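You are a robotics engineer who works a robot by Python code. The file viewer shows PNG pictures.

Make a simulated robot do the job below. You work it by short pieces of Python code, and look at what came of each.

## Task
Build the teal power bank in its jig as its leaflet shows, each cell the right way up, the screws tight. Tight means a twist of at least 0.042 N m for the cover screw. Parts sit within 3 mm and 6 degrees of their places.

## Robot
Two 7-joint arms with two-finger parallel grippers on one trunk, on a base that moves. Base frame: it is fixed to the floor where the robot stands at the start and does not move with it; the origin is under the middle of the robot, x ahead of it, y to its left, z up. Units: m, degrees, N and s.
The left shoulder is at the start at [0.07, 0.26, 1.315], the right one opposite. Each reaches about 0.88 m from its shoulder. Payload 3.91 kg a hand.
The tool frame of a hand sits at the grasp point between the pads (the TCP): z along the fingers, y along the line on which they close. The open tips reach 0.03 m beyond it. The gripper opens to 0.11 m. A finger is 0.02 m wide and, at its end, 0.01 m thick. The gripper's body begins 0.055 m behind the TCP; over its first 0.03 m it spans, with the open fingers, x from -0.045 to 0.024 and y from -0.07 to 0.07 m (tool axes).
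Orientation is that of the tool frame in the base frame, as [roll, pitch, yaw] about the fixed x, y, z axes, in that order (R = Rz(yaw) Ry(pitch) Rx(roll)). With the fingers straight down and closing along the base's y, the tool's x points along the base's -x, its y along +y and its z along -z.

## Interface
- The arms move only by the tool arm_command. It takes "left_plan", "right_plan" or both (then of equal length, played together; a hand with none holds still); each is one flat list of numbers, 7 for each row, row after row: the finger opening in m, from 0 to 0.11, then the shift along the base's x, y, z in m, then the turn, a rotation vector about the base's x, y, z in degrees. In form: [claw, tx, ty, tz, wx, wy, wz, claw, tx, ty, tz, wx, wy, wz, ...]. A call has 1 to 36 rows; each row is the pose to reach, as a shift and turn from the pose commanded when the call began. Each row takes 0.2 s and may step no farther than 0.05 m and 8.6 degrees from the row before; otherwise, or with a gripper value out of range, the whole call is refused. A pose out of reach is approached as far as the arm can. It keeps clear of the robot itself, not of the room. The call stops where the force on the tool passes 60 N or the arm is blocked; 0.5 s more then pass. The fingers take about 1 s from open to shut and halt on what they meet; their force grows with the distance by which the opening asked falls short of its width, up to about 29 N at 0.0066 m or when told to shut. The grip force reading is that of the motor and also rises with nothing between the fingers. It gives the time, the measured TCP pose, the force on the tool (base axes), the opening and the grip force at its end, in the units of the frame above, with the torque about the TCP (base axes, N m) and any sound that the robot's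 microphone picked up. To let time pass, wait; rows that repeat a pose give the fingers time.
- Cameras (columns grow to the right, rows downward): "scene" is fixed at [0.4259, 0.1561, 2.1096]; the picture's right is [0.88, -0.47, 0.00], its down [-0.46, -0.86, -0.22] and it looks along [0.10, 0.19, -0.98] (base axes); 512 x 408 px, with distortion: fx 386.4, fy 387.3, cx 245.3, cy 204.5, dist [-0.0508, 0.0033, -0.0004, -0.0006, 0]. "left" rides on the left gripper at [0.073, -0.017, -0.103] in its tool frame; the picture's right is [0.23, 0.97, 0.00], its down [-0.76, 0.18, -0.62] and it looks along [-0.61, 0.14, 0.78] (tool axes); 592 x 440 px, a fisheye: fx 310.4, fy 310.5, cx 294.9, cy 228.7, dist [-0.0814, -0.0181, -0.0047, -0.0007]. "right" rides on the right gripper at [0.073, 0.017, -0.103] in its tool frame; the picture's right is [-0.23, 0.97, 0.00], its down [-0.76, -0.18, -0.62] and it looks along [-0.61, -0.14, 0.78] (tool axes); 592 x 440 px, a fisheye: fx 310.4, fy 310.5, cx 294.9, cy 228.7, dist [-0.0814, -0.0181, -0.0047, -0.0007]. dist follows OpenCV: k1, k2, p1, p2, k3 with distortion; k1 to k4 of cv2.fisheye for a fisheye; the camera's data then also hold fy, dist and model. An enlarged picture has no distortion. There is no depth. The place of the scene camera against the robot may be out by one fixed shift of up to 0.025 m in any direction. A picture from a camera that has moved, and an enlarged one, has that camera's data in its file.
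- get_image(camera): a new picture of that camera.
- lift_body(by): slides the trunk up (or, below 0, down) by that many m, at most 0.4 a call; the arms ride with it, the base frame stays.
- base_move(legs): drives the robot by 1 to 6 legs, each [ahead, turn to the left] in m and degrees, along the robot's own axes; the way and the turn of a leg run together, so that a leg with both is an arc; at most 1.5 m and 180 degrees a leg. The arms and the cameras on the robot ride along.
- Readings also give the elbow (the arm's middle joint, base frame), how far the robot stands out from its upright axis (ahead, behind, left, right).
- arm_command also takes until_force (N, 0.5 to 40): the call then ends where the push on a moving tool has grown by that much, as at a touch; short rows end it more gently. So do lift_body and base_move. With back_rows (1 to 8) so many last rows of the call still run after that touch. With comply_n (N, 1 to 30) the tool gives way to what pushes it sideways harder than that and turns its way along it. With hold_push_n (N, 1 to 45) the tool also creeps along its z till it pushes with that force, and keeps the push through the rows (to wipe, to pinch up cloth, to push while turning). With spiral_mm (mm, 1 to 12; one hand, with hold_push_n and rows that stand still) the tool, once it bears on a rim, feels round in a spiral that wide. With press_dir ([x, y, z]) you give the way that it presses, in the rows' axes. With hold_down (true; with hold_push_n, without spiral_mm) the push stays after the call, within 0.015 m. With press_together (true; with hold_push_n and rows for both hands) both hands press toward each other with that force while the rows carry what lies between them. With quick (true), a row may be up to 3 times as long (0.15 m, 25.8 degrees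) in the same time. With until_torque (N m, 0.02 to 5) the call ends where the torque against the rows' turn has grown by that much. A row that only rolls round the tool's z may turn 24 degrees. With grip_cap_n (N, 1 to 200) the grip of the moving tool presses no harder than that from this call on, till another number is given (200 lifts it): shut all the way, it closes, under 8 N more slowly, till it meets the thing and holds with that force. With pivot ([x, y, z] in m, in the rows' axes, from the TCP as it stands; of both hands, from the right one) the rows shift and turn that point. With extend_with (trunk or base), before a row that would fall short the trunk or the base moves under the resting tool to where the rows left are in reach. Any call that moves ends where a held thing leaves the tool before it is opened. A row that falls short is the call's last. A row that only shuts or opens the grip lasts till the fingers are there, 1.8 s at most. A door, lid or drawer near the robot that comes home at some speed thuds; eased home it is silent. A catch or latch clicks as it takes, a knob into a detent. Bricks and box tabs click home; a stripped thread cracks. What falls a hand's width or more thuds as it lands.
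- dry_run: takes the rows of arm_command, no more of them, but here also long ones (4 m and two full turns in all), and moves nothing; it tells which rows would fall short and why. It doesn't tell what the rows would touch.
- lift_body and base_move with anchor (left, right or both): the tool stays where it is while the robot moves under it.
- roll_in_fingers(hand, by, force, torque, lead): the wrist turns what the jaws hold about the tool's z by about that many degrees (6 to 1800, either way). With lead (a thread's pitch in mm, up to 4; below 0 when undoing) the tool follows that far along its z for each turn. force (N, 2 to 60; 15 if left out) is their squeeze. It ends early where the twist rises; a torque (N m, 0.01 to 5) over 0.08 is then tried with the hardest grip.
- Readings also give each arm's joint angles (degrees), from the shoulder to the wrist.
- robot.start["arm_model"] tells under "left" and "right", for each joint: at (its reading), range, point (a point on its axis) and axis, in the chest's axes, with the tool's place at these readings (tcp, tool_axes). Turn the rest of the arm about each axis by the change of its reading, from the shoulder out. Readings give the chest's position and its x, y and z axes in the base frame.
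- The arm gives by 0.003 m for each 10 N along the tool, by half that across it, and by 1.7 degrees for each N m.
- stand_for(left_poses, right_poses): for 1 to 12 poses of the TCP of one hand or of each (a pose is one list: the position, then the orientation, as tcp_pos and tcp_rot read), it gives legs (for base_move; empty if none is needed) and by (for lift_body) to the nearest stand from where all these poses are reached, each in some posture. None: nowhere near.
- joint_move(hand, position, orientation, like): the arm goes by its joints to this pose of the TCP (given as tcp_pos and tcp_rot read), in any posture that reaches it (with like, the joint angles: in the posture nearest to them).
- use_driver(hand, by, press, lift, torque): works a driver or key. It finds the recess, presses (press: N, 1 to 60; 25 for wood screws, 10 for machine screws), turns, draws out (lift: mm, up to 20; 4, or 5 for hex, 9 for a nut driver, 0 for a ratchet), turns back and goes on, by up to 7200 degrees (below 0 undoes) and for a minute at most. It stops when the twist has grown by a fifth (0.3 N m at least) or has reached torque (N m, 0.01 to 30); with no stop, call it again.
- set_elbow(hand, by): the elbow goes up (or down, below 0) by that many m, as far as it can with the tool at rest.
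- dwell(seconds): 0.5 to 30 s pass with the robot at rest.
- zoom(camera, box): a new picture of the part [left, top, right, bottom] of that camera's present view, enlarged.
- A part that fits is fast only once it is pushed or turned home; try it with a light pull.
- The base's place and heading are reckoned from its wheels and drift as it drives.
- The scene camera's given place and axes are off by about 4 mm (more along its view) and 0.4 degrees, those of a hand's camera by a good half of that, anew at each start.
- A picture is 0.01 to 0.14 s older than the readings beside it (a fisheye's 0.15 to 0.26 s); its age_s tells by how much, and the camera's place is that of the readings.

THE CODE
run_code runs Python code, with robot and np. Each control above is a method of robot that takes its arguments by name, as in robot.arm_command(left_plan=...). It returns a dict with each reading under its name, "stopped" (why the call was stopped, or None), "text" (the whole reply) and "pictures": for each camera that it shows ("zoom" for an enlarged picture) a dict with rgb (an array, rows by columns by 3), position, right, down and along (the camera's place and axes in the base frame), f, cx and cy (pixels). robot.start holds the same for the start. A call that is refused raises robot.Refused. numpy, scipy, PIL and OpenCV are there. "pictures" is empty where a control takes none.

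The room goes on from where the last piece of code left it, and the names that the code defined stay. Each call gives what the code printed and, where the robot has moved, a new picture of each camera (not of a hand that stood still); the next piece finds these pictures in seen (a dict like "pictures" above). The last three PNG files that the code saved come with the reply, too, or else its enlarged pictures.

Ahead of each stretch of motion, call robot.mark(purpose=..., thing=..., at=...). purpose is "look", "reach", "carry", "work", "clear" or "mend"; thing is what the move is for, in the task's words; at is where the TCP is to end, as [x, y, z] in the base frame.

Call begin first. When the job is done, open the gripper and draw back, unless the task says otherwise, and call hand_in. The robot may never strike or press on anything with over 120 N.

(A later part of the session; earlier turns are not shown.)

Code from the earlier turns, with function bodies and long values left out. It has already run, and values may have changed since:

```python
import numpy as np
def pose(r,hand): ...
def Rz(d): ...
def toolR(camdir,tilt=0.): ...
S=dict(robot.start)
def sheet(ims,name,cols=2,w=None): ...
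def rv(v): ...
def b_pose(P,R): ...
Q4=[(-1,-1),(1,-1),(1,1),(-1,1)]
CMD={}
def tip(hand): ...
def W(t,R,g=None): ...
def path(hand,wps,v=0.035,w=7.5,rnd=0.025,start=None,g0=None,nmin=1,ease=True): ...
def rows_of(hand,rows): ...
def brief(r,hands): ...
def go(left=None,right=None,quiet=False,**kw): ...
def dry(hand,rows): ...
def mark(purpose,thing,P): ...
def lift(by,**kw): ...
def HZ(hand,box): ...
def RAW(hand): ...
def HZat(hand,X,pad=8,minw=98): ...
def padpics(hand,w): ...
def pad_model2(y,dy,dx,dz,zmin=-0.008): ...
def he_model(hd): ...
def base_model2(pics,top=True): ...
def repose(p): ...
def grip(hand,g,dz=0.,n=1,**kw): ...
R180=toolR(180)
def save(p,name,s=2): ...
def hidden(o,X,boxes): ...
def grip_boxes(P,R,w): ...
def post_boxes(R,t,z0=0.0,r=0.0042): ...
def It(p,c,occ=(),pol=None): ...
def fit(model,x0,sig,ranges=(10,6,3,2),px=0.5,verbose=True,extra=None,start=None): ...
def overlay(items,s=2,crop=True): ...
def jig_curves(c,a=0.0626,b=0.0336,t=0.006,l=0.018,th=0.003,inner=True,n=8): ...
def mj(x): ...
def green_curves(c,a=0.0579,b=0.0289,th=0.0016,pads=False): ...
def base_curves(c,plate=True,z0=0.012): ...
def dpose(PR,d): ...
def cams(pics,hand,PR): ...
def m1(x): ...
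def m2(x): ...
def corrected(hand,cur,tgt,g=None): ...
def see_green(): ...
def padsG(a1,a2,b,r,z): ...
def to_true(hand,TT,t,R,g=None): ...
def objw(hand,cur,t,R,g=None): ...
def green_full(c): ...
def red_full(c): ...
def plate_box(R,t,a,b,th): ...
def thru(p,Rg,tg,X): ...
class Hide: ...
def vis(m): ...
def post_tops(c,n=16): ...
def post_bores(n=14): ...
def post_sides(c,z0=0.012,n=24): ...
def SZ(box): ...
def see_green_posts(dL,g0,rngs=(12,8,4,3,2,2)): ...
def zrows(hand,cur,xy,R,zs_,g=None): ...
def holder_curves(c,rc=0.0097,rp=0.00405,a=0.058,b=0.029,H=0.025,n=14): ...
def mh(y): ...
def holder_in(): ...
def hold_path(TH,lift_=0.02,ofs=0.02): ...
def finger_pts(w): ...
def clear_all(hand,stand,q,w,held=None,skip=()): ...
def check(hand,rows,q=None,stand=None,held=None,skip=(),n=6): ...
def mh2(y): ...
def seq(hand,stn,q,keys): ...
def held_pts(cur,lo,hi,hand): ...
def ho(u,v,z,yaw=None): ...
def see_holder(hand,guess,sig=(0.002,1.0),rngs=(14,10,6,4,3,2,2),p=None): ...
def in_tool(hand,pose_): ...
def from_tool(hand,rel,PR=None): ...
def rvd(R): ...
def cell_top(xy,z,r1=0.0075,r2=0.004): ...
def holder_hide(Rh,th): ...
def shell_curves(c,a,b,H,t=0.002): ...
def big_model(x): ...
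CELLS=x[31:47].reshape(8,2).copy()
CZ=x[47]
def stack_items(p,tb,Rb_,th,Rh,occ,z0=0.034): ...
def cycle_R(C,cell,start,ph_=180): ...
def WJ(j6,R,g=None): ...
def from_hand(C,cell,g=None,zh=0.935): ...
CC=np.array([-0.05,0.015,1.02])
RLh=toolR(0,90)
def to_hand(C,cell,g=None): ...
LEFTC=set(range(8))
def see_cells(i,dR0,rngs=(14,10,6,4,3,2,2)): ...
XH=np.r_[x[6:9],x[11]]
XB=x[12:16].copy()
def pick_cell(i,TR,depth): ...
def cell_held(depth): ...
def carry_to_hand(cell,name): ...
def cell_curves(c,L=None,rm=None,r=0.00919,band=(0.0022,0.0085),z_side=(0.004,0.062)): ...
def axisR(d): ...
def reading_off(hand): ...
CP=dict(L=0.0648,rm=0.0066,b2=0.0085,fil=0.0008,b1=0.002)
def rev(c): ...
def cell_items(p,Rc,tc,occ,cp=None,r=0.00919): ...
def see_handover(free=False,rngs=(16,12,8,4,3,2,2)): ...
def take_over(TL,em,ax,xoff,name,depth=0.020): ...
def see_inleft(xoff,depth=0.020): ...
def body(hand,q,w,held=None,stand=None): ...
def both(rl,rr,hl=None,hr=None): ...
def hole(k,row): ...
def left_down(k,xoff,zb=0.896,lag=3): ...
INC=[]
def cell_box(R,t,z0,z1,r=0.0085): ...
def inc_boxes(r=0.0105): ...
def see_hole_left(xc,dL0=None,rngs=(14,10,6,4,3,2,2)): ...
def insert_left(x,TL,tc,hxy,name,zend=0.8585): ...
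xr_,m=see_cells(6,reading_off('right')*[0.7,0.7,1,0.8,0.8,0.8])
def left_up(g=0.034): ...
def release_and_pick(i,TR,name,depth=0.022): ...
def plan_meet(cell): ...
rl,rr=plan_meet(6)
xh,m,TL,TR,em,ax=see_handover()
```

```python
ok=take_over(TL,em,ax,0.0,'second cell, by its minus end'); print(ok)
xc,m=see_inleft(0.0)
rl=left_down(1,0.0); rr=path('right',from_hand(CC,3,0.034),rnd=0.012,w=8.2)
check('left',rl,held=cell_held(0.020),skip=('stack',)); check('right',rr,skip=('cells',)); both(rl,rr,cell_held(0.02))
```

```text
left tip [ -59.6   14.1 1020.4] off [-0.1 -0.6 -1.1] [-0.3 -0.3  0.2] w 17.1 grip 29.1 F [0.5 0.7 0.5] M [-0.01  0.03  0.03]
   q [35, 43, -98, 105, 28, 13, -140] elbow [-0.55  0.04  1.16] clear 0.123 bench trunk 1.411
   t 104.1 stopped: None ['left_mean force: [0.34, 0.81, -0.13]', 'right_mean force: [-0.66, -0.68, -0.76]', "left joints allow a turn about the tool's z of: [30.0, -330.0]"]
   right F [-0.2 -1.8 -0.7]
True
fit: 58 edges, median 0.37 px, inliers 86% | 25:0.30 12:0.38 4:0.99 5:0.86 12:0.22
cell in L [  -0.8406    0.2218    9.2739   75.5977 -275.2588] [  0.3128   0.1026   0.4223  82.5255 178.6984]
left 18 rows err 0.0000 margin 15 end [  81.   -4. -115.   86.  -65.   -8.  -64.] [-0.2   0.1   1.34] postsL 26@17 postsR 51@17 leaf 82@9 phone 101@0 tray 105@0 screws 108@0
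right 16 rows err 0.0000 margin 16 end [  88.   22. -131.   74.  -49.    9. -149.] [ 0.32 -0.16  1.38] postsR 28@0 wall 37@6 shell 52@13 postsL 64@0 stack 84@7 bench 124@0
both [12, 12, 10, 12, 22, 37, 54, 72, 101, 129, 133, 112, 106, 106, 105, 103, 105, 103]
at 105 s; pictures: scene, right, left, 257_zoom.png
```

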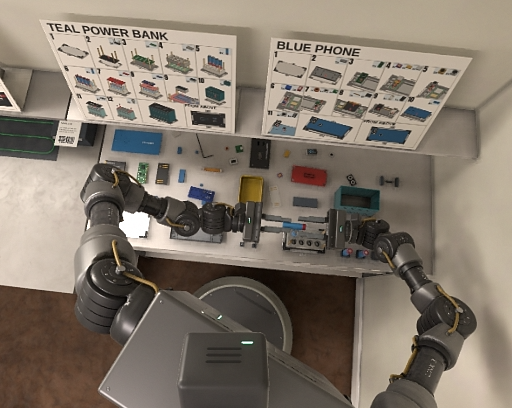

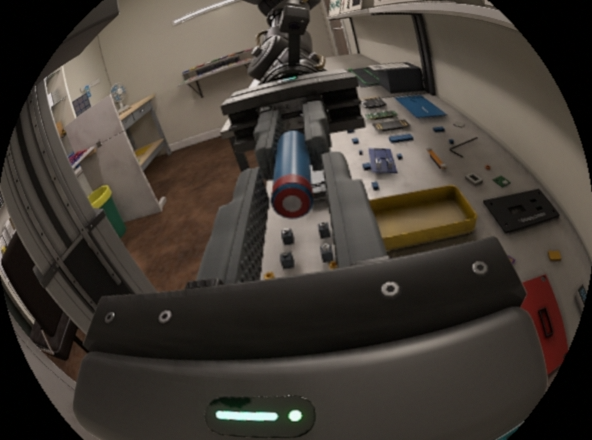

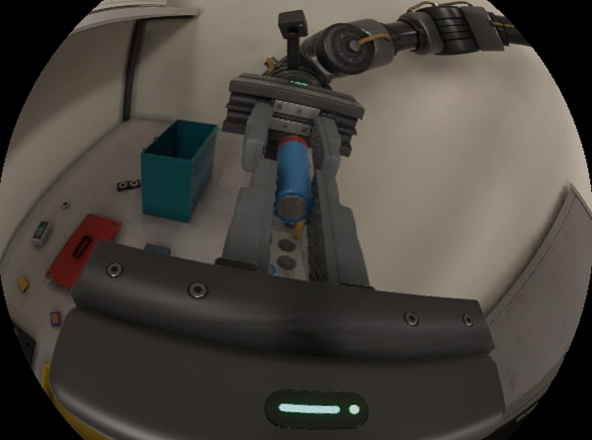

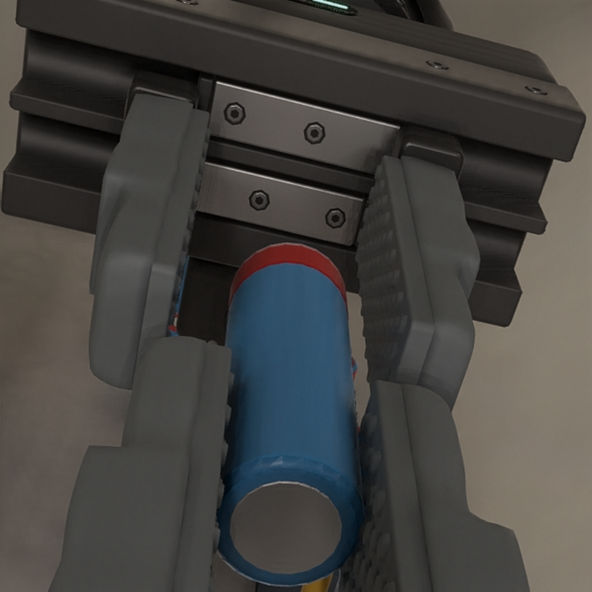

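```python
mark('carry','second cell, red end down, to the rear row of the cell holder',rl[-1][0])
r=go(left=rl+[rl[-1]],right=rr)
x,m,TL,tc,ax=see_hole_left(xc); print(hole(1,1)*1000)
xr_,m2=see_cells(3,reading_off('right')*[0.7,0.7,1,0.8,0.8,0.8]); TR=dpose(CMD['right'],xr_[:6])
sheet(overlay(m(x))+overlay(m2(xr_)),'a1.png',2,590)
```

```text
left tip [ -9.5  15.1 940. ] off [-1.3  1.2 -1. ] [ 0.3 -0.1  0.2] w 17.1 grip 29.0 F [ 0.1  0.1 -0.2] M [-0.03  0.01 -0.03]
   q [80, -4, -114, 87, -66, -8, -64] elbow [-0.2   0.1   1.34] clear 0.140 leaf trunk 1.411
right tip [290.2  26.8 935.8] off [ 0.2 -0.   0.8] [ 0.7  0.1 -0.4] w 34.0 grip 0.2 F [ 0.5 -0.5  0.3] M [-0.01  0.    0.01]
   q [88, 22, -130, 74, -49, 8, -149] elbow [ 0.33 -0.16  1.38] clear 0.047 wall trunk 1.411
   t 108.9 stopped: None ["left joints allow a turn about the tool's z of: [120.0, -240.0]", "right joints allow a turn about the tool's z of: [340.0, -30.0]"]
fit: 349 edges, median 0.38 px, inliers 81% | 24:0.41 12:0.08 20:0.21 10:0.48 11:0.26 67:0.52 123:0.30 82:0.61
L [ -0.84  -0.46  -2.53 466.14  72.72 119.85] cell [ -0.39   0.     7.59 -15.69 -28.92] sd [ 0.05  0.08  0.1  51.9  41.96 36.82  0.17  0.05  0.24 52.85 93.65]
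bottom [ -9.63  13.9  895.76] axis [-0.0018  0.0079 -1.    ]
[-8.2764 13.791 ]
fit: 187 edges, median 0.29 px, inliers 94% | 88:0.20 64:0.37 19:0.46 16:0.20
R [   0.2684   -0.6331   -1.5725  526.4323   18.9539 -231.2414    0.0595    0.1486    9.2187]
at 109 s; pictures: scene, right, left, a1.png
```

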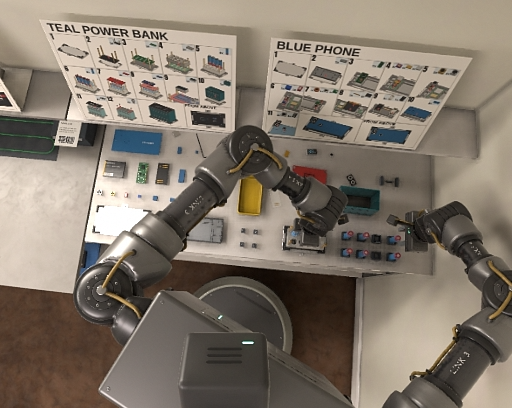

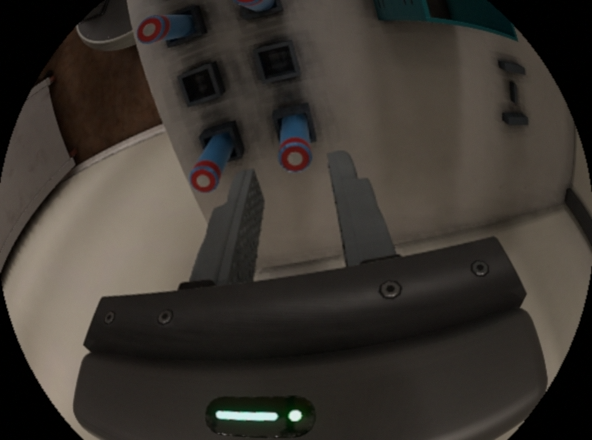

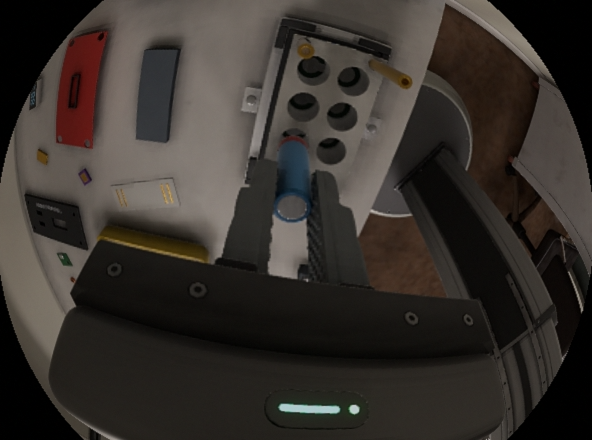

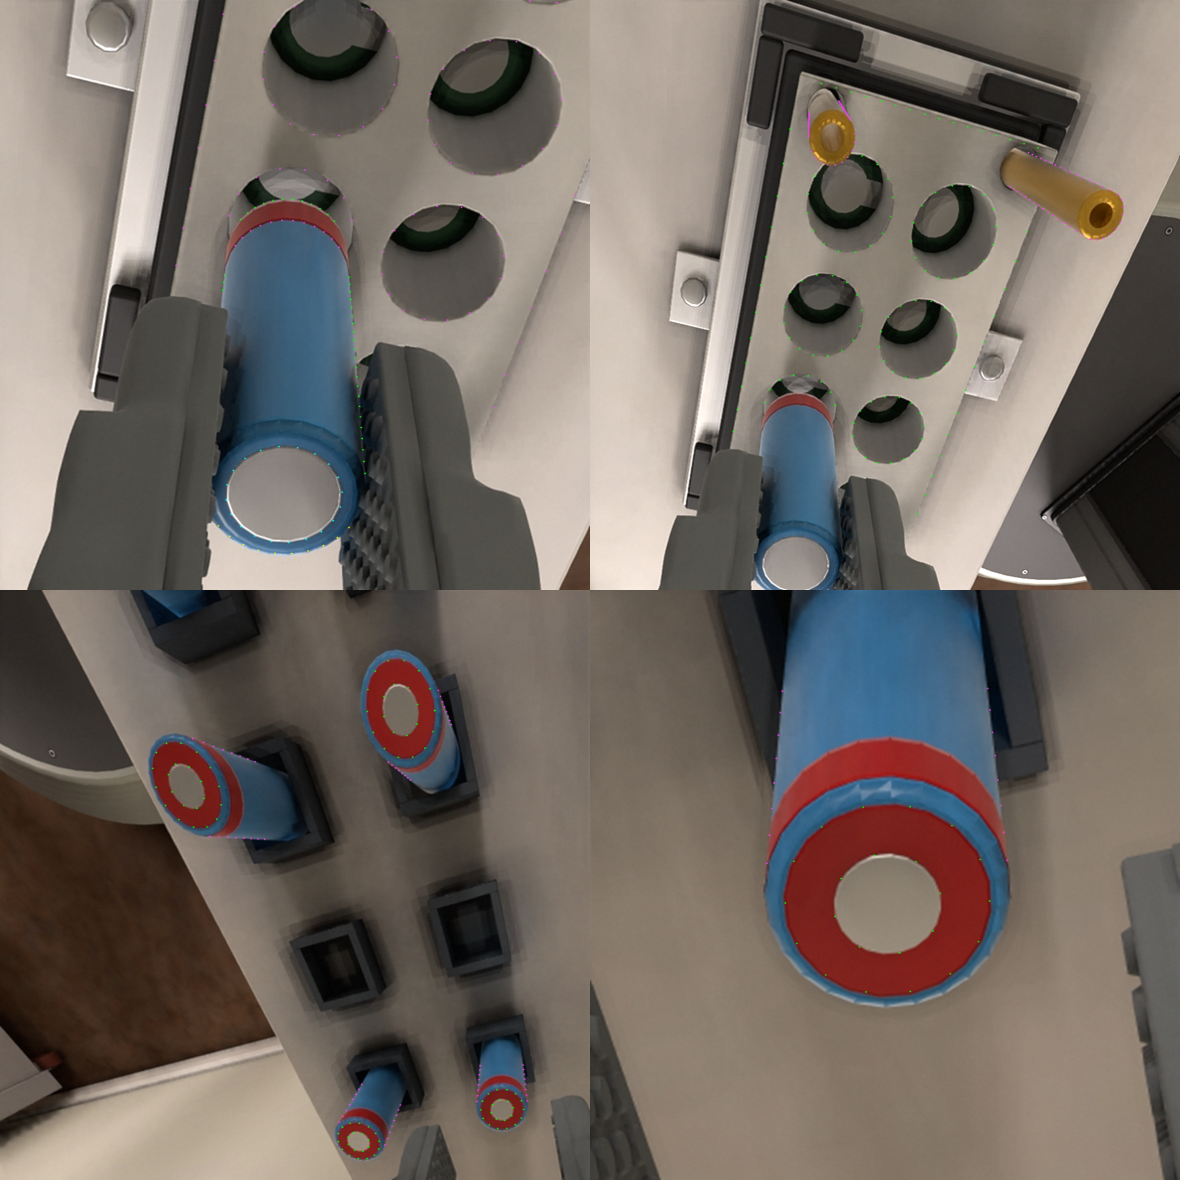

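```python
def see_hole_left(xc,dL0=None,rngs=(14,10,6,4,3,2,2),hand='left'):
    Rh=Rz(XH[3]); th=XH[:3]
    dL0=reading_off('left')*[0.7,0.7,1,0.8,0.8,0.8] if dL0 is None else dL0
    p1=HZ('left',[245,95,345,232]); p2=HZat('left',np.array([[XH[0]+sx*0.058,XH[1]+sy*0.03,0.889] for sx,sy in Q4]+[[XH[0]+0.053,XH[1]+sy*0.022,0.947] for sy in (-1,1)]),10)
    def m(x):
        Rb_=Rz(XB[3]+x[13]); tb=XB[:3]+[x[11],x[12],0]
        TL=dpose(CMD['left'],x[:6]); em=TL[0]+TL[1]@x[6:9]; ax=TL[1]@rv([x[9],x[10],0])@[0,0,1]; Rc=axisR(ax); tc=em+ax*CP['L']
        gb=grip_boxes(*TL,S['left_width']+0.0022); occ=gb+cell_box(Rc,tc,-0.066,0.0005,0.0105)+inc_boxes()
        q1,q2=cams([p1,p2],'left',TL)
        return cell_items(q1,Rc,tc,gb)+stack_items(q1,tb,Rb_,th,Rh,occ)[:1]+stack_items(q2,tb,Rb_,th,Rh,occ)
    x,sd=fit(m,np.r_[dL0,xc[:5],0,0,0],[0.002]*3+[0.25]*3+[0.0005,0.0003,0.0007,0.3,0.6]+[0.0005,0.0005,0.4],ranges=rngs)
    TL=dpose(CMD['left'],x[:6]); em=TL[0]+TL[1]@x[6:9]; ax=TL[1]@rv([x[9],x[10],0])@[0,0,1]; tc=em+ax*CP['L']
    print('L',(x[:6]*1000).round(2),'cell',(x[6:]*1000).round(2)); print('bottom',(tc*1000).round(2),'axis',ax.round(4))
    return x,m,TL,tc,ax
x,m,TL,tc,ax=see_hole_left(xc); print(hole(1,1)*1000)
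if np.linalg.norm(tc[:2]-hole(1,1))<0.0025 and abs(ax[0])<0.015 and abs(ax[1])<0.012:
    r=insert_left(x,TL,tc,hole(1,1),'second cell into the rear row of the cell holder')
```

```text
fit: 350 edges, median 0.35 px, inliers 86% | 25:0.42 12:0.09 20:0.17 10:0.48 11:0.25 66:0.48 125:0.30 81:0.40
L [  -1.23   -0.45   -2.75  436.07 -163.84  181.95] cell [ -0.38   0.01   7.59 -15.48 -29.73  -0.31  -0.01  65.09]
bottom [ -9.72  13.87 895.54] axis [ 0.0023  0.0073 -1.    ]
[-8.2764 13.791 ]
left tip [ -7.5  14.9 904.9] off [-1.   0.8  0.9] [ 0.2 -0.4  0.4] w 17.1 grip 28.9 F [-1.  -0.3  3.4] M [-0.01  0.07 -0.02]
   q [77, -4, -116, 81, -63, -9, -68] elbow [-0.2   0.09  1.31] clear 0.141 leaf trunk 1.411
   t 111.8 stopped: None ["left joints allow a turn about the tool's z of: [120.0, -250.0]"]
cell bottom z ~ 859.4
at 112 s; pictures: scene, left, 265_zoom.png, 266_zoom.png
```

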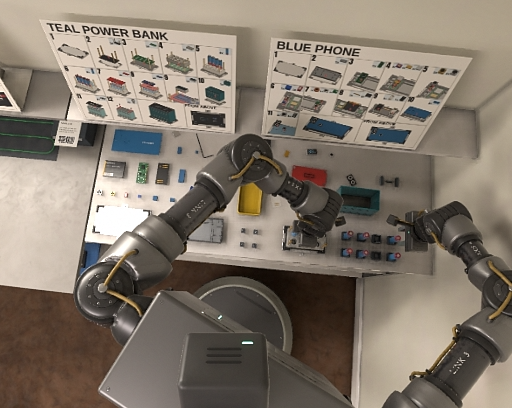

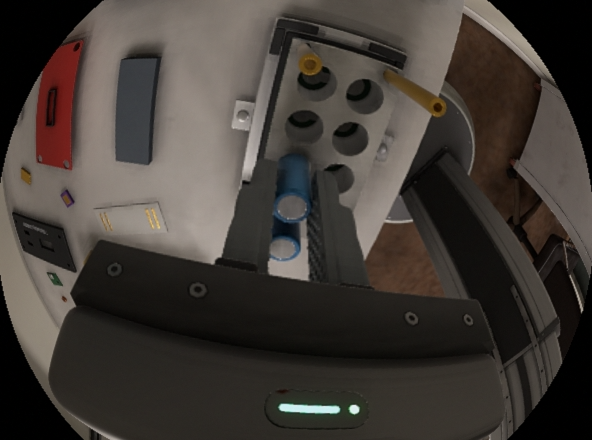

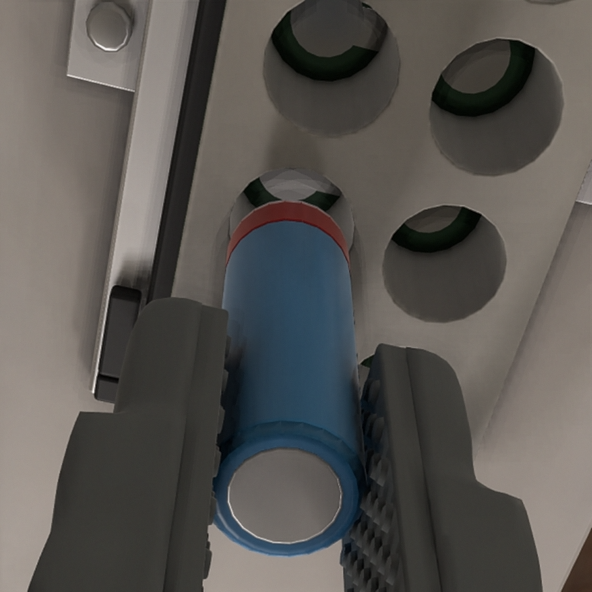

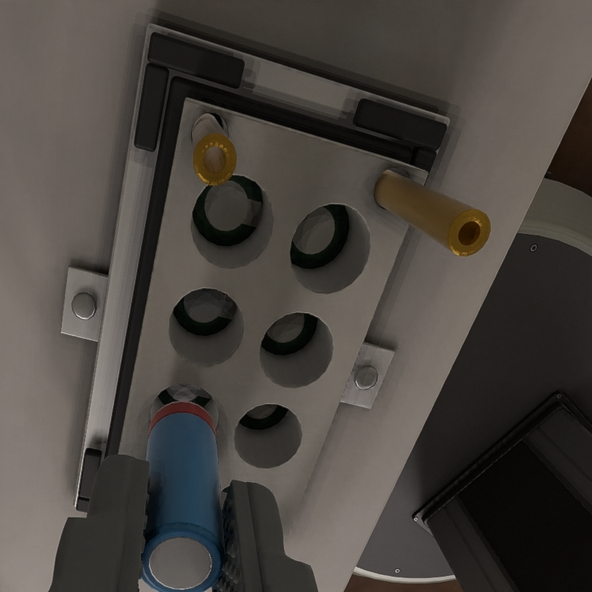

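```python
INC.append(tuple(hole(1,1)))
r=release_and_pick(3,TR,'third cell')
rl,rr=plan_meet(3)
```

```text
right tip [287.9  27.4 892.9] off [-2.1  0.3  0.8] [ 0.5 -0.4 -0.1] w 17.1 grip 29.0 F [-1.  -0.2 -0.2] M [ 0.02 -0.01 -0.01]
   q [83, 19, -131, 67, -47, 8, -151] elbow [ 0.31 -0.15  1.34] clear 0.064 wall trunk 1.411
   t 114.3 stopped: None ['left_mean force: [0.13, -0.05, 0.3]', 'right_mean force: [0.08, -0.48, 0.2]', "right joints allow a turn about the tool's z of: [360.0, -30.0]"]
left w 0.03
right 17 rows err 0.0000 margin 16 end [  56.   21.  -98.   67.  -17.   63. -143.] [ 0.29 -0.21  1.2 ] postsR 26@8 wall 34@10 postsL 50@11
left 15 rows err 0.0000 margin 18 end [  36.   47. -103.  106.   32.   16. -139.] [-0.57  0.04  1.18] postsL 27@4 postsR 49@0 leaf 80@6
both [101, 101, 102, 99, 98, 98, 109, 126, 100, 72, 56, 43, 32, 27, 23, 19, 18]
at 114 s; pictures: scene, right, left
```

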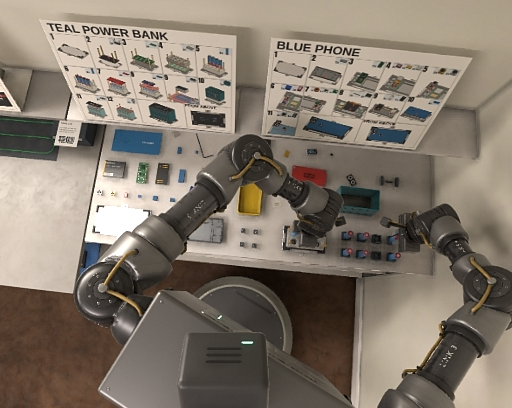

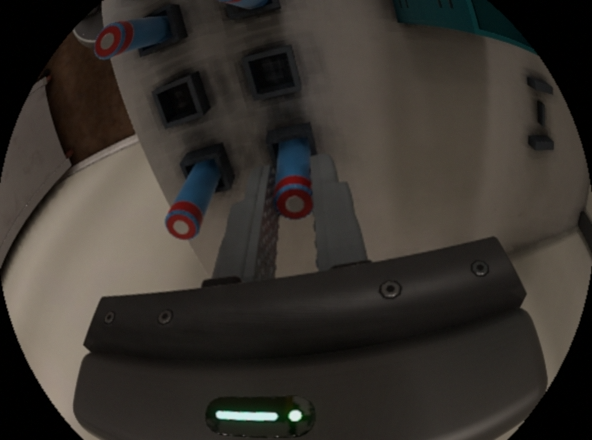

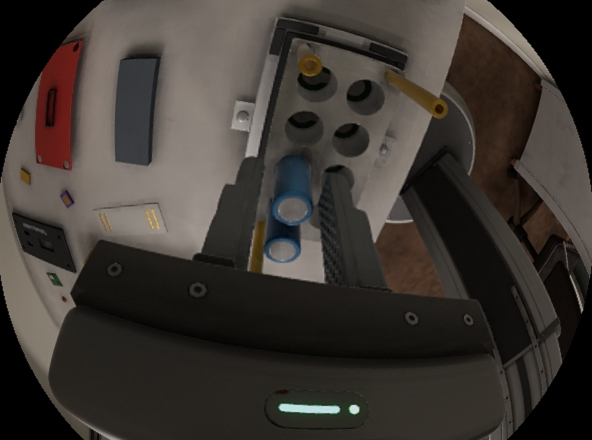

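```python
mark('carry','third cell, to hand it over and turn it red end down',rr[-1][0]); r=go(left=rl,right=rr+[rr[-1]])
xh,m,TL,TR,em,ax=see_handover(); sheet(overlay(m(xh)),'a1.png',2,600)
```

```text
left tip [ -95.7   14.9 1019.3] off [-1.2 -0.2 -0.7] [-0.2 -0.1  0.3] w 34.1 grip 0.0 F [ 0.8 -0.1 -0.4] M [0.03 0.02 0.02]
   q [36, 47, -104, 107, 33, 15, -139] elbow [-0.57  0.04  1.18] clear 0.121 bench trunk 1.409
right tip [ -40.3   15.3 1019.4] off [-0.8 -0.  -0.5] [-0.2 -0.2 -0.6] w 17.1 grip 28.8 F [ 0.4 -0.  -0.6] M [-0.01  0.01  0.  ]
   q [56, 22, -97, 68, -18, 62, -143] elbow [ 0.29 -0.21  1.2 ] clear 0.083 wall trunk 1.409
   t 118.1 stopped: None ["left joints allow a turn about the tool's z of: [30.0, -320.0]", "right joints allow a turn about the tool's z of: [360.0, -90.0]"]
fit: 164 edges, median 0.22 px, inliers 89% | 38:0.17 11:0.22 20:0.11 10:1.27 12:0.24 27:0.27 10:0.18 14:0.34 10:0.72 12:0.18
L [  -1.3   -0.    -3.3 -152.3   78.3  248.4] R [  -0.1   -0.1   -1.9 -192.8 -236.7 -503.9] cell in R [-0.67  0.07  7.76 49.32 14.18 65.12  6.5   9.02  1.43  0.96] minus end in L [ 0.42 -0.34 43.3 ] axis [0.0052 0.0123 0.9999]
at 118 s; pictures: scene, right, left, a1.png
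```

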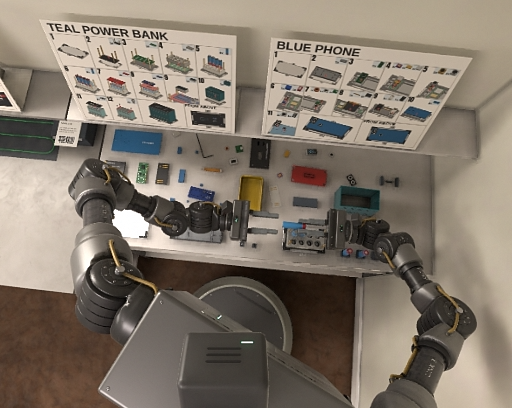

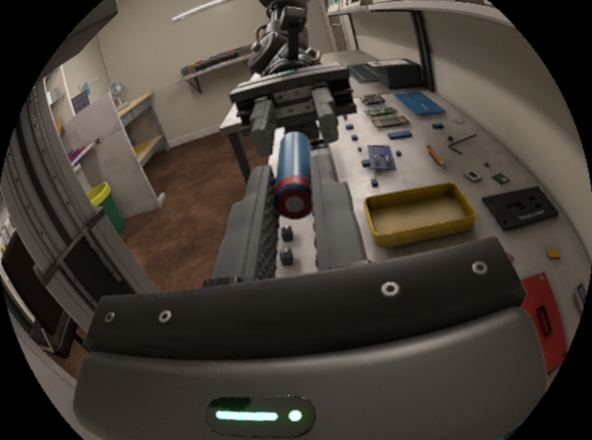

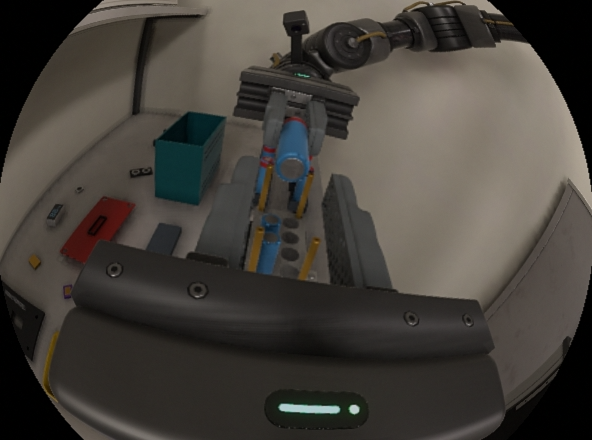

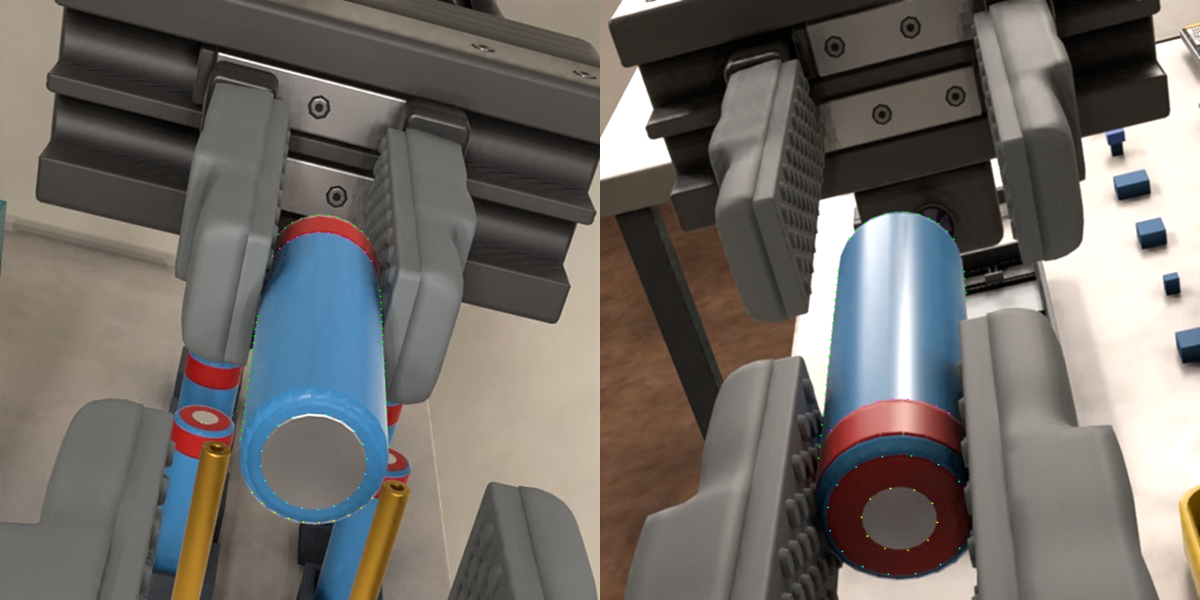

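```python
ok=take_over(TL,em,ax,0.0,'third cell, by its minus end'); print(ok)
xc,m=see_inleft(0.0)
rl=left_down(2,0.0); rr=path('right',from_hand(CC,7,0.034),rnd=0.012,w=8.2)
check('left',rl,held=cell_held(0.020),skip=('stack',)); check('right',rr,skip=('cells',)); both(rl,rr,cell_held(0.02))
```

```text
left tip [ -63.1   15.  1020.4] off [-1.9 -0.2 -0.2] [-0.4 -0.3 -0. ] w 16.9 grip 28.9 F [ 0.5 -0.3  0.5] M [-0.02 -0.05  0.02]
   q [37, 43, -102, 104, 32, 14, -138] elbow [-0.54  0.05  1.17] clear 0.119 bench trunk 1.409
   t 120.4 stopped: None ['left_mean force: [0.4, -0.71, 0.11]', 'right_mean force: [-0.77, -0.07, -0.41]', "left joints allow a turn about the tool's z of: [40.0, -320.0]"]
   right F [-0.5  0.2 -0.4]
True
fit: 79 edges, median 0.18 px, inliers 97% | 25:0.26 12:0.14 20:0.15 10:0.51 12:0.11
cell in L [  -0.6206   -0.012     9.1134  115.3246 -332.2951] [ 0.1675  0.0517  0.2468 51.067  85.1132]
left 18 rows err 0.0000 margin 15 end [  83.   -8. -118.   81.  -63.   -3.  -64.] [-0.18  0.08  1.35] postsR 26@17 postsL 45@10 leaf 81@9 shell 96@17 phone 98@0 cells 101@16
right 16 rows err 0.0000 margin 16 end [  89.   29. -131.   87.  -49.    1. -146.] [ 0.36 -0.19  1.38] wall 17@15 postsR 28@0 postsL 64@0 shell 65@0 stack 84@7 bench 124@0
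both [12, 14, 12, 13, 21, 34, 49, 65, 92, 117, 120, 97, 89, 86, 82, 78, 80, 78]
at 121 s; pictures: scene, right, left, 279_zoom.png
```

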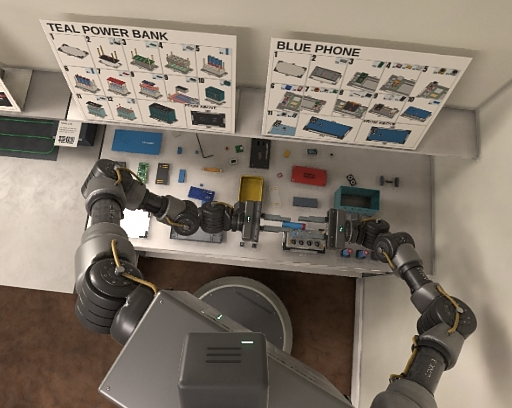

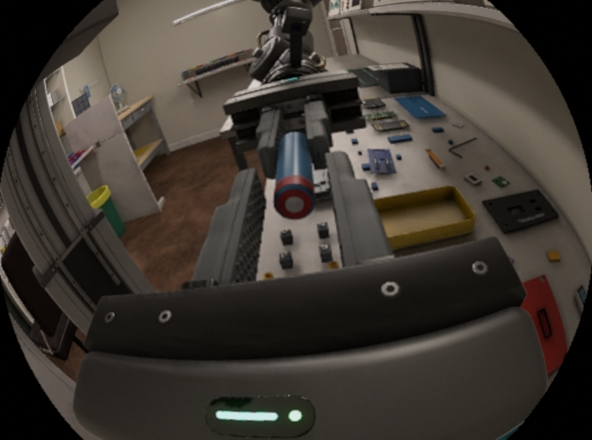

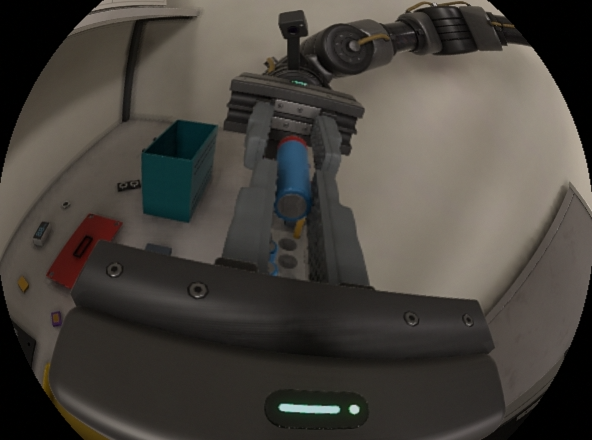

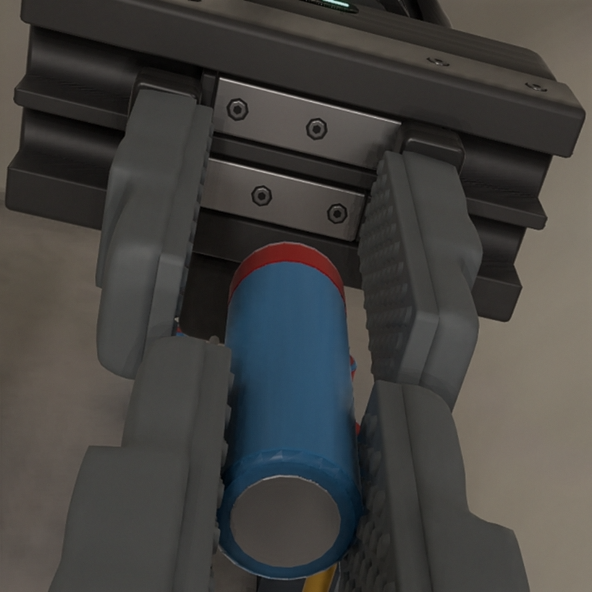

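```python
def leaned(w,lean,c=np.array([0,0,0.019])):
    P,R,g=w; D=toolR(180,0).T@toolR(180,-lean); R2=R@D; return (P+R@c-R2@c,R2,g)
for lean in (0,8,12,16):
    wp=from_hand(CC,7,0.034); wp[-1]=leaned(wp[-1],lean)
    wp[-2]=WJ([0.215,-0.01,1.178],toolR(180,0))
    rr=path('right',wp,rnd=0.012,w=8.2); print(lean); ev=check('right',rr,skip=('cells',),n=4); both(rl,rr,cell_held(0.02))
    w=leaned(W([*CELLS[7],CZ-0.02],R180,0.028),lean); r2=path('right',[w],v=0.012,start=rr[-1][:2],g0=0.034); ev2=check('right',r2,q=ev[-1][0],skip=('cells',),n=3)
    wp=to_hand(CC,7); wp[0]=W([*CELLS[7],0.96],R180); wp=[leaned(a,lean) for a in wp]
    r3=path('right',wp,rnd=0.012,w=8.2,start=r2[-1][:2],g0=0.0); check('right',r3,q=ev2[-1][0],held=cell_held(0.022),skip=('cells',),n=3)
```

```text
0
right 16 rows err 0.0000 margin 16 end [  89.   29. -131.   87.  -49.    1. -146.] [ 0.36 -0.19  1.38] wall 17@15 postsR 28@0 postsL 64@0 shell 65@0
both [12, 14, 12, 13, 21, 34, 49, 65, 93, 119, 121, 99, 83, 83, 81, 78, 80, 78]
right 6 rows err 0.0000 margin 15 end [  84.   27. -132.   82.  -45.    1. -148.] [ 0.35 -0.19  1.35] wall 17@0 shell 86@5 bench 131@5
right 18 rows err 0.0000 margin 16 end [  56.   21.  -99.   68.  -15.   63. -141.] [ 0.29 -0.21  1.2 ] wall 13@2 postsR 26@17 postsL 50@12
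8
right 16 rows err 0.0000 margin 15 end [  90.   25. -132.   90.  -53.   -6. -140.] [ 0.34 -0.18  1.39] postsR 28@0 wall 33@15 postsL 64@0 shell 65@0
both [12, 14, 12, 13, 21, 34, 48, 65, 92, 118, 121, 98, 81, 77, 73, 62, 58, 61]
right 6 rows err 0.0000 margin 14 end [  85.   23. -133.   84.  -49.   -7. -143.] [ 0.33 -0.17  1.35] wall 33@0 shell 79@5 bench 126@5
right 18 rows err 0.0000 margin 14 end [  60.   23. -101.   74.  -18.   54. -141.] [ 0.3  -0.2   1.22] postsR 26@9 wall 30@2 postsL 47@12
12
right 16 rows err 0.0000 margin 14 end [  90.   23. -133.   91.  -55.   -9. -137.] [ 0.33 -0.16  1.39] postsR 28@0 wall 36@6 postsL 64@0 shell 65@0
both [12, 14, 12, 13, 21, 33, 48, 64, 91, 117, 121, 98, 80, 75, 72, 58, 48, 49]
right 6 rows err 0.0000 margin 13 end [  85.   21. -134.   85.  -51.  -10. -140.] [ 0.32 -0.16  1.35] wall 43@0 shell 76@5 postsR 118@5
right 18 rows err 0.0000 margin 13 end [  62.   24. -102.   77.  -20.   50. -141.] [ 0.31 -0.2   1.24] postsR 25@9 wall 40@2 postsL 46@12
16
right 16 rows err 0.0000 margin 13 end [  90.   21. -134.   91.  -57.  -12. -134.] [ 0.32 -0.15  1.39] postsR 28@0 wall 36@6 postsL 64@0 shell 65@0
both [12, 14, 12, 13, 21, 33, 48, 64, 91, 116, 121, 98, 80, 74, 71, 57, 41, 40]
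right 6 rows err 0.0000 margin 12 end [  84.   19. -135.   85.  -54.  -13. -136.] [ 0.31 -0.15  1.35] wall 54@0 shell 74@5 postsR 109@5
right 18 rows err 0.0000 margin 12 end [  64.   24. -103.   79.  -22.   46. -141.] [ 0.31 -0.2   1.25] postsR 25@9 postsL 45@13 wall 46@13
at 121 s; pictures: none, as the robot has not moved
```

```python
LEAN=10
wp=from_hand(CC,7,0.034); wp[-1]=leaned(wp[-1],LEAN); wp[-2]=WJ([0.215,-0.01,1.178],toolR(180,0))
rr=path('right',wp,rnd=0.012,w=8.2)
mark('carry','third cell, red end down, to the rear row of the cell holder',rl[-1][0])
r=go(left=rl+[rl[-1]],right=rr)
x,m,TL,tc,ax=see_hole_left(xc); print(hole(2,1)*1000)
xr_,m2=see_cells(7,reading_off('right')*[0.7,0.7,1,0.8,0.8,0.8]); TR=dpose(CMD['right'],xr_[:6])
sheet(overlay(m(x))+overlay(m2(xr_)),'a1.png',2,590)
```

```text
left tip [ 15.6  13.7 940.3] off [-1.2 -0.2 -0.7] [ 0.2 -0.2  0.1] w 16.8 grip 29.2 F [-0.9 -0.  -1. ] M [ 0.01 -0.04  0.02]
   q [82, -8, -118, 82, -62, -4, -64] elbow [-0.18  0.08  1.35] clear 0.155 shelf trunk 1.411
right tip [292.1 -28.  936. ] off [0.1 0.5 0.8] [ 0.4 -0.  -0.4] w 34.0 grip 0.0 F [-0.8  0.4 -0.8] M [ 0.01  0.01 -0.02]
   q [87, 27, -126, 90, -58, -11, -141] elbow [ 0.35 -0.18  1.37] clear 0.029 wall trunk 1.411
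   t 125.4 stopped: None ["left joints allow a turn about the tool's z of: [120.0, -240.0]", "right joints allow a turn about the tool's z of: [320.0, -40.0]"]
fit: 307 edges, median 0.31 px, inliers 86% | 24:0.26 12:0.27 20:0.12 10:1.04 12:0.21 63:0.41 83:0.25 83:0.43
L [  -1.37   -0.32   -2.57  280.24 -194.25  111.96] cell [   -0.84    -0.01     9.45   -68.91 -1401.03    -0.42     0.18    82.78]
bottom [ 13.17  13.76 893.88] axis [-0.0211  0.0036 -0.9998]
[16.7236 13.791 ]
fit: 82 edges, median 0.25 px, inliers 89% | 24:0.21 24:0.22 18:0.54 16:0.20
R [  -0.2774   -0.1009   -0.7358  395.3556 -103.874  -326.7805   -0.0513   -0.0028    9.227 ]
at 125 s; pictures: scene, right, left, a1.png
```

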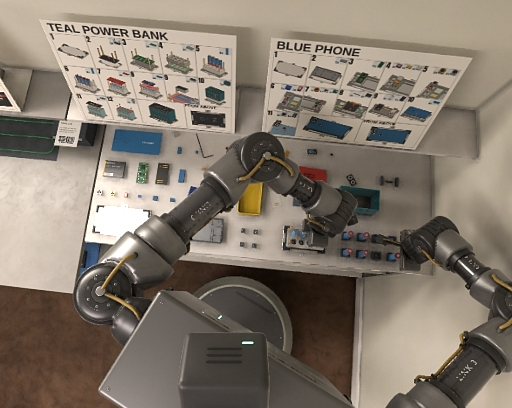

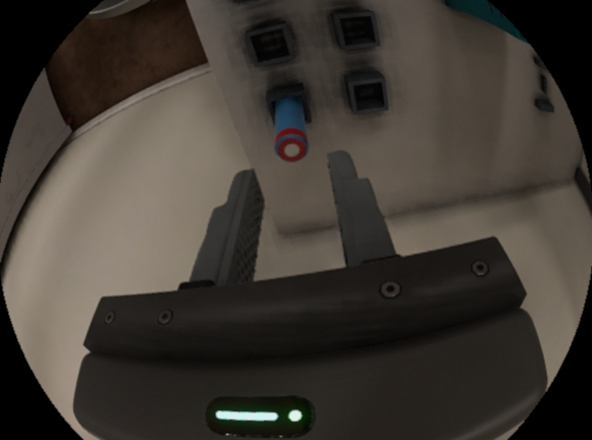

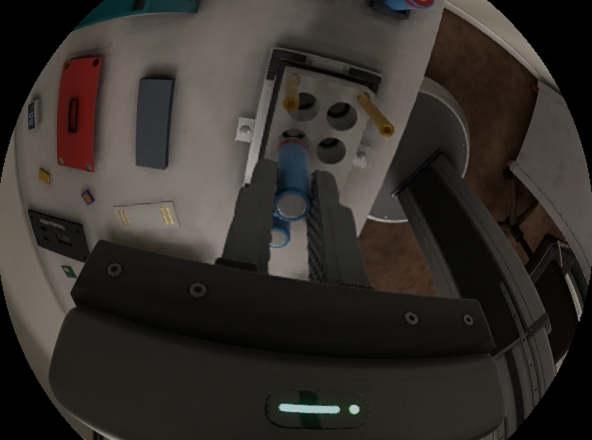

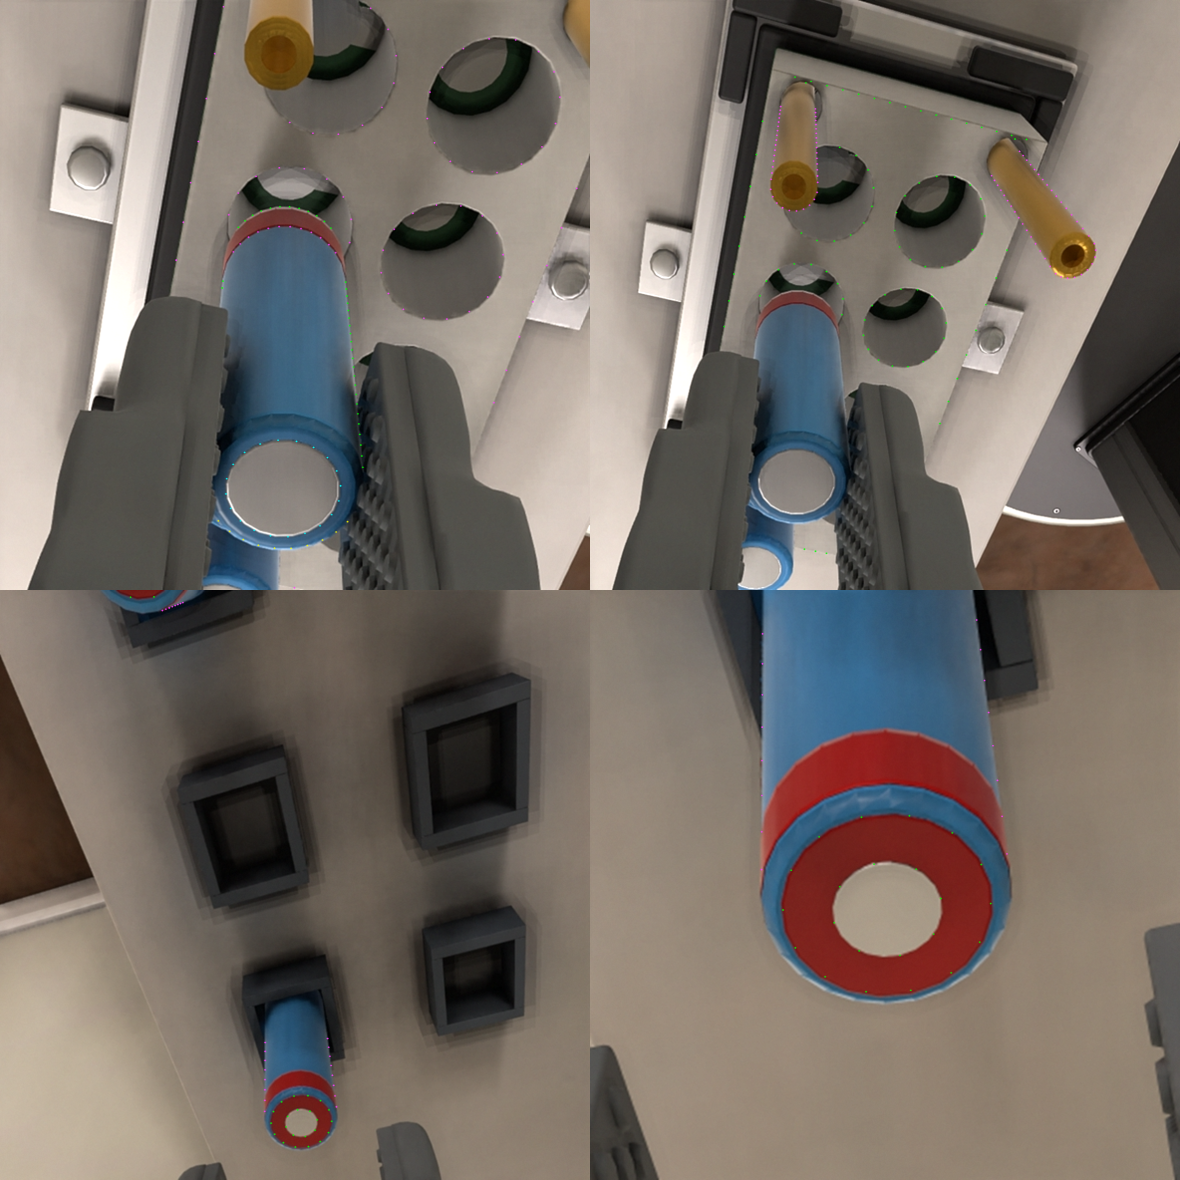

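```python
x,m,TL,tc,ax=see_hole_left(x[6:11],x[:6],rngs=(5,3,2,2))
def insert_left(x,TL,tc,hxy,name,zend=0.858):
    Rc=TL[1]@rv([x[9],x[10],0]); z0=tc[2]
    zs_=[z0-0.0003,max(z0-0.0015,0.892),0.8905,0.888,0.884,0.879,0.874,0.869,0.865,0.863,0.8613,0.8596,zend]
    rows=zrows('left',(tc,Rc),hxy,toolR(0),zs_)
    mark('carry',name,rows[-2][0]); c0=CMD['left'][0][2]
    r=go(left=rows,until_force=4.0)
    P,R=b_pose(*pose(S,'left')); print('cell bottom z ~',round((tc[2]+P[2]-c0)*1000,1)); return r
if np.linalg.norm(tc[:2]-hole(2,1))<0.0045:
    r=insert_left(x,TL,tc,hole(2,1),'third cell into the rear row of the cell holder')
```

```text
fit: 307 edges, median 0.31 px, inliers 87% | 24:0.25 12:0.24 20:0.13 10:1.00 12:0.22 63:0.38 83:0.28 83:0.41
L [  -1.4    -0.35   -2.57  303.57 -211.48  127.44] cell [   -0.86    -0.01     9.47   -80.12 -1398.17    -0.45     0.15   108.21]
bottom [ 13.15  13.75 893.85] axis [-0.0207  0.0038 -0.9998]
left tip [ 18.7  15.1 905. ] off [-0.5  1.2 -1.6] [ 0.   0.1 -0. ] w 16.8 grip 28.7 F [-0.1 -0.1  0.7] M [ 0.02 -0.01  0.  ]
   q [79, -8, -120, 77, -59, -5, -68] elbow [-0.18  0.08  1.32] clear 0.145 bench trunk 1.411
   t 128.8 stopped: stopped in row 13 (left hand): the force on the tool changed by as much as was asked; the commanded pose now lies on the row's line, as far along as the tool got ["left joints allow a turn about the tool's z of: [120.0, -250.0]", "stopped in row 13 (left hand): the force on the tool changed by as much as was asked; the commanded pose now lies on the row's line, as far along as the tool got"]
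cell bottom z ~ 857.9
at 129 s; pictures: scene, left, 287_zoom.png, 288_zoom.png
```

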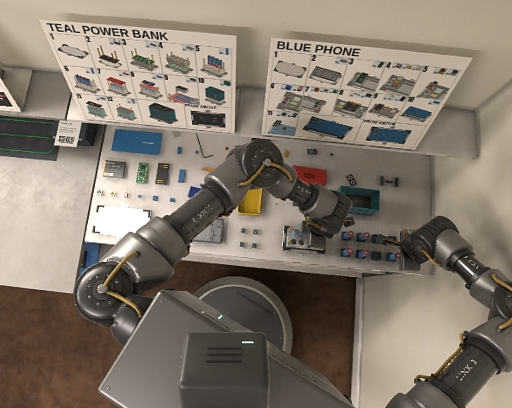

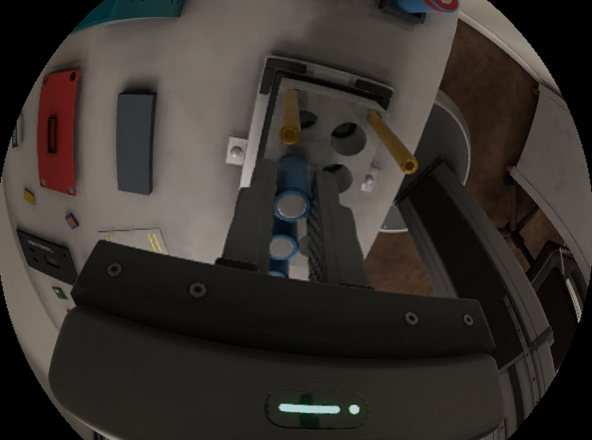

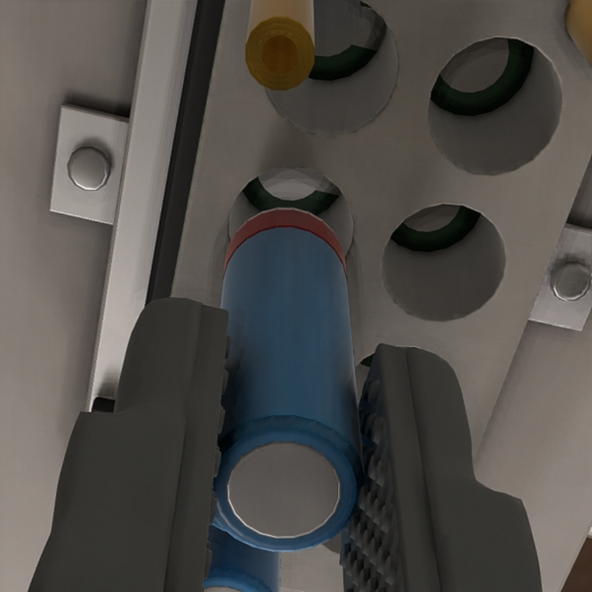

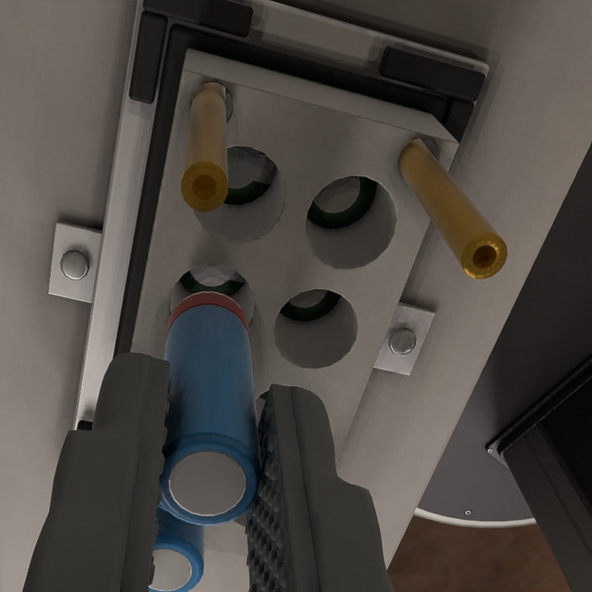

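```python
INC.append(tuple(hole(2,1)))
P_,R_,_=leaned(W([*CELLS[7],CZ-0.022],R180),LEAN); w=corrected('right',TR,(P_,R_),0.028)
mark('reach','fourth cell',w[0]); go(left=[(*CMD['left'],0.030)],right=path('right',[w],v=0.012),quiet=True)
r=grip('right',0.0); LEFTC.discard(7); print('left w',S['left_width'])
wp=[leaned(a,LEAN) for a in to_hand(CC,7)]; wp[0]=(CMD['right'][0]+[0,0,0.066],CMD['right'][1],None)
rr=path('right',wp,rnd=0.012,w=8.2); rl=left_up()
Dl=toolR(180,-LEAN).T@toolR(180,0); held7=(cell_held(0.022)-[0,0,0.019])@Dl.T+[0,0,0.019]
check('right',rr,held=held7,skip=('cells',),n=3); check('left',rl,skip=('stack',),n=3); both(rl,rr,None,held7)
print(rvd(Dl), [((a[0]+a[1]@held7[2])*1000).round(0).tolist() for a in rr])
```

```text
right tip [292.2 -28.7 892.3] off [-0.  -0.2  0.9] [ 0.5 -0.1 -0.3] w 17.1 grip 29.1 F [-0.9 -0.1  1.4] M [-0.02 -0.01  0.  ]
   q [82, 25, -127, 83, -54, -11, -144] elbow [ 0.33 -0.18  1.34] clear 0.039 wall trunk 1.411
   t 131.2 stopped: None ['left_mean force: [-0.06, -0.09, 0.12]', 'right_mean force: [0.04, 0.0, 0.06]', "right joints allow a turn about the tool's z of: [330.0, -30.0]"]
left w 0.0297
right 18 rows err 0.0000 margin 20 end [  59.   23.  -97.   74.  -27.   52. -146.] [ 0.3  -0.21  1.22] wall 28@2 postsR 29@8 postsL 50@12
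left 14 rows err 0.0000 margin 15 end [  40.   46. -109.  106.   37.   15. -138.] [-0.56  0.05  1.19] postsR 23@0 postsL 36@5 leaf 82@6
both [54, 53, 64, 69, 75, 84, 100, 117, 116, 91, 74, 64, 53, 40, 28, 22, 19, 18]
[ 0. 10.  0.] [[281.0, -29.0, 859.0], [281.0, -29.0, 889.0], [272.0, -28.0, 917.0], [240.0, -22.0, 930.0], [208.0, -16.0, 942.0], [175.0, -10.0, 955.0], [140.0, -5.0, 965.0], [103.0, 1.0, 972.0], [66.0, 7.0, 979.0], [30.0, 12.0, 988.0], [1.0, 15.0, 997.0], [-21.0, 15.0, 1004.0], [-41.0, 15.0, 1012.0], [-60.0, 15.0, 1021.0], [-71.0, 15.0, 1026.0], [-77.0, 15.0, 1027.0], [-81.0, 15.0, 1029.0], [-83.0, 15.0, 1029.0]]
at 131 s; pictures: scene, right, left
```

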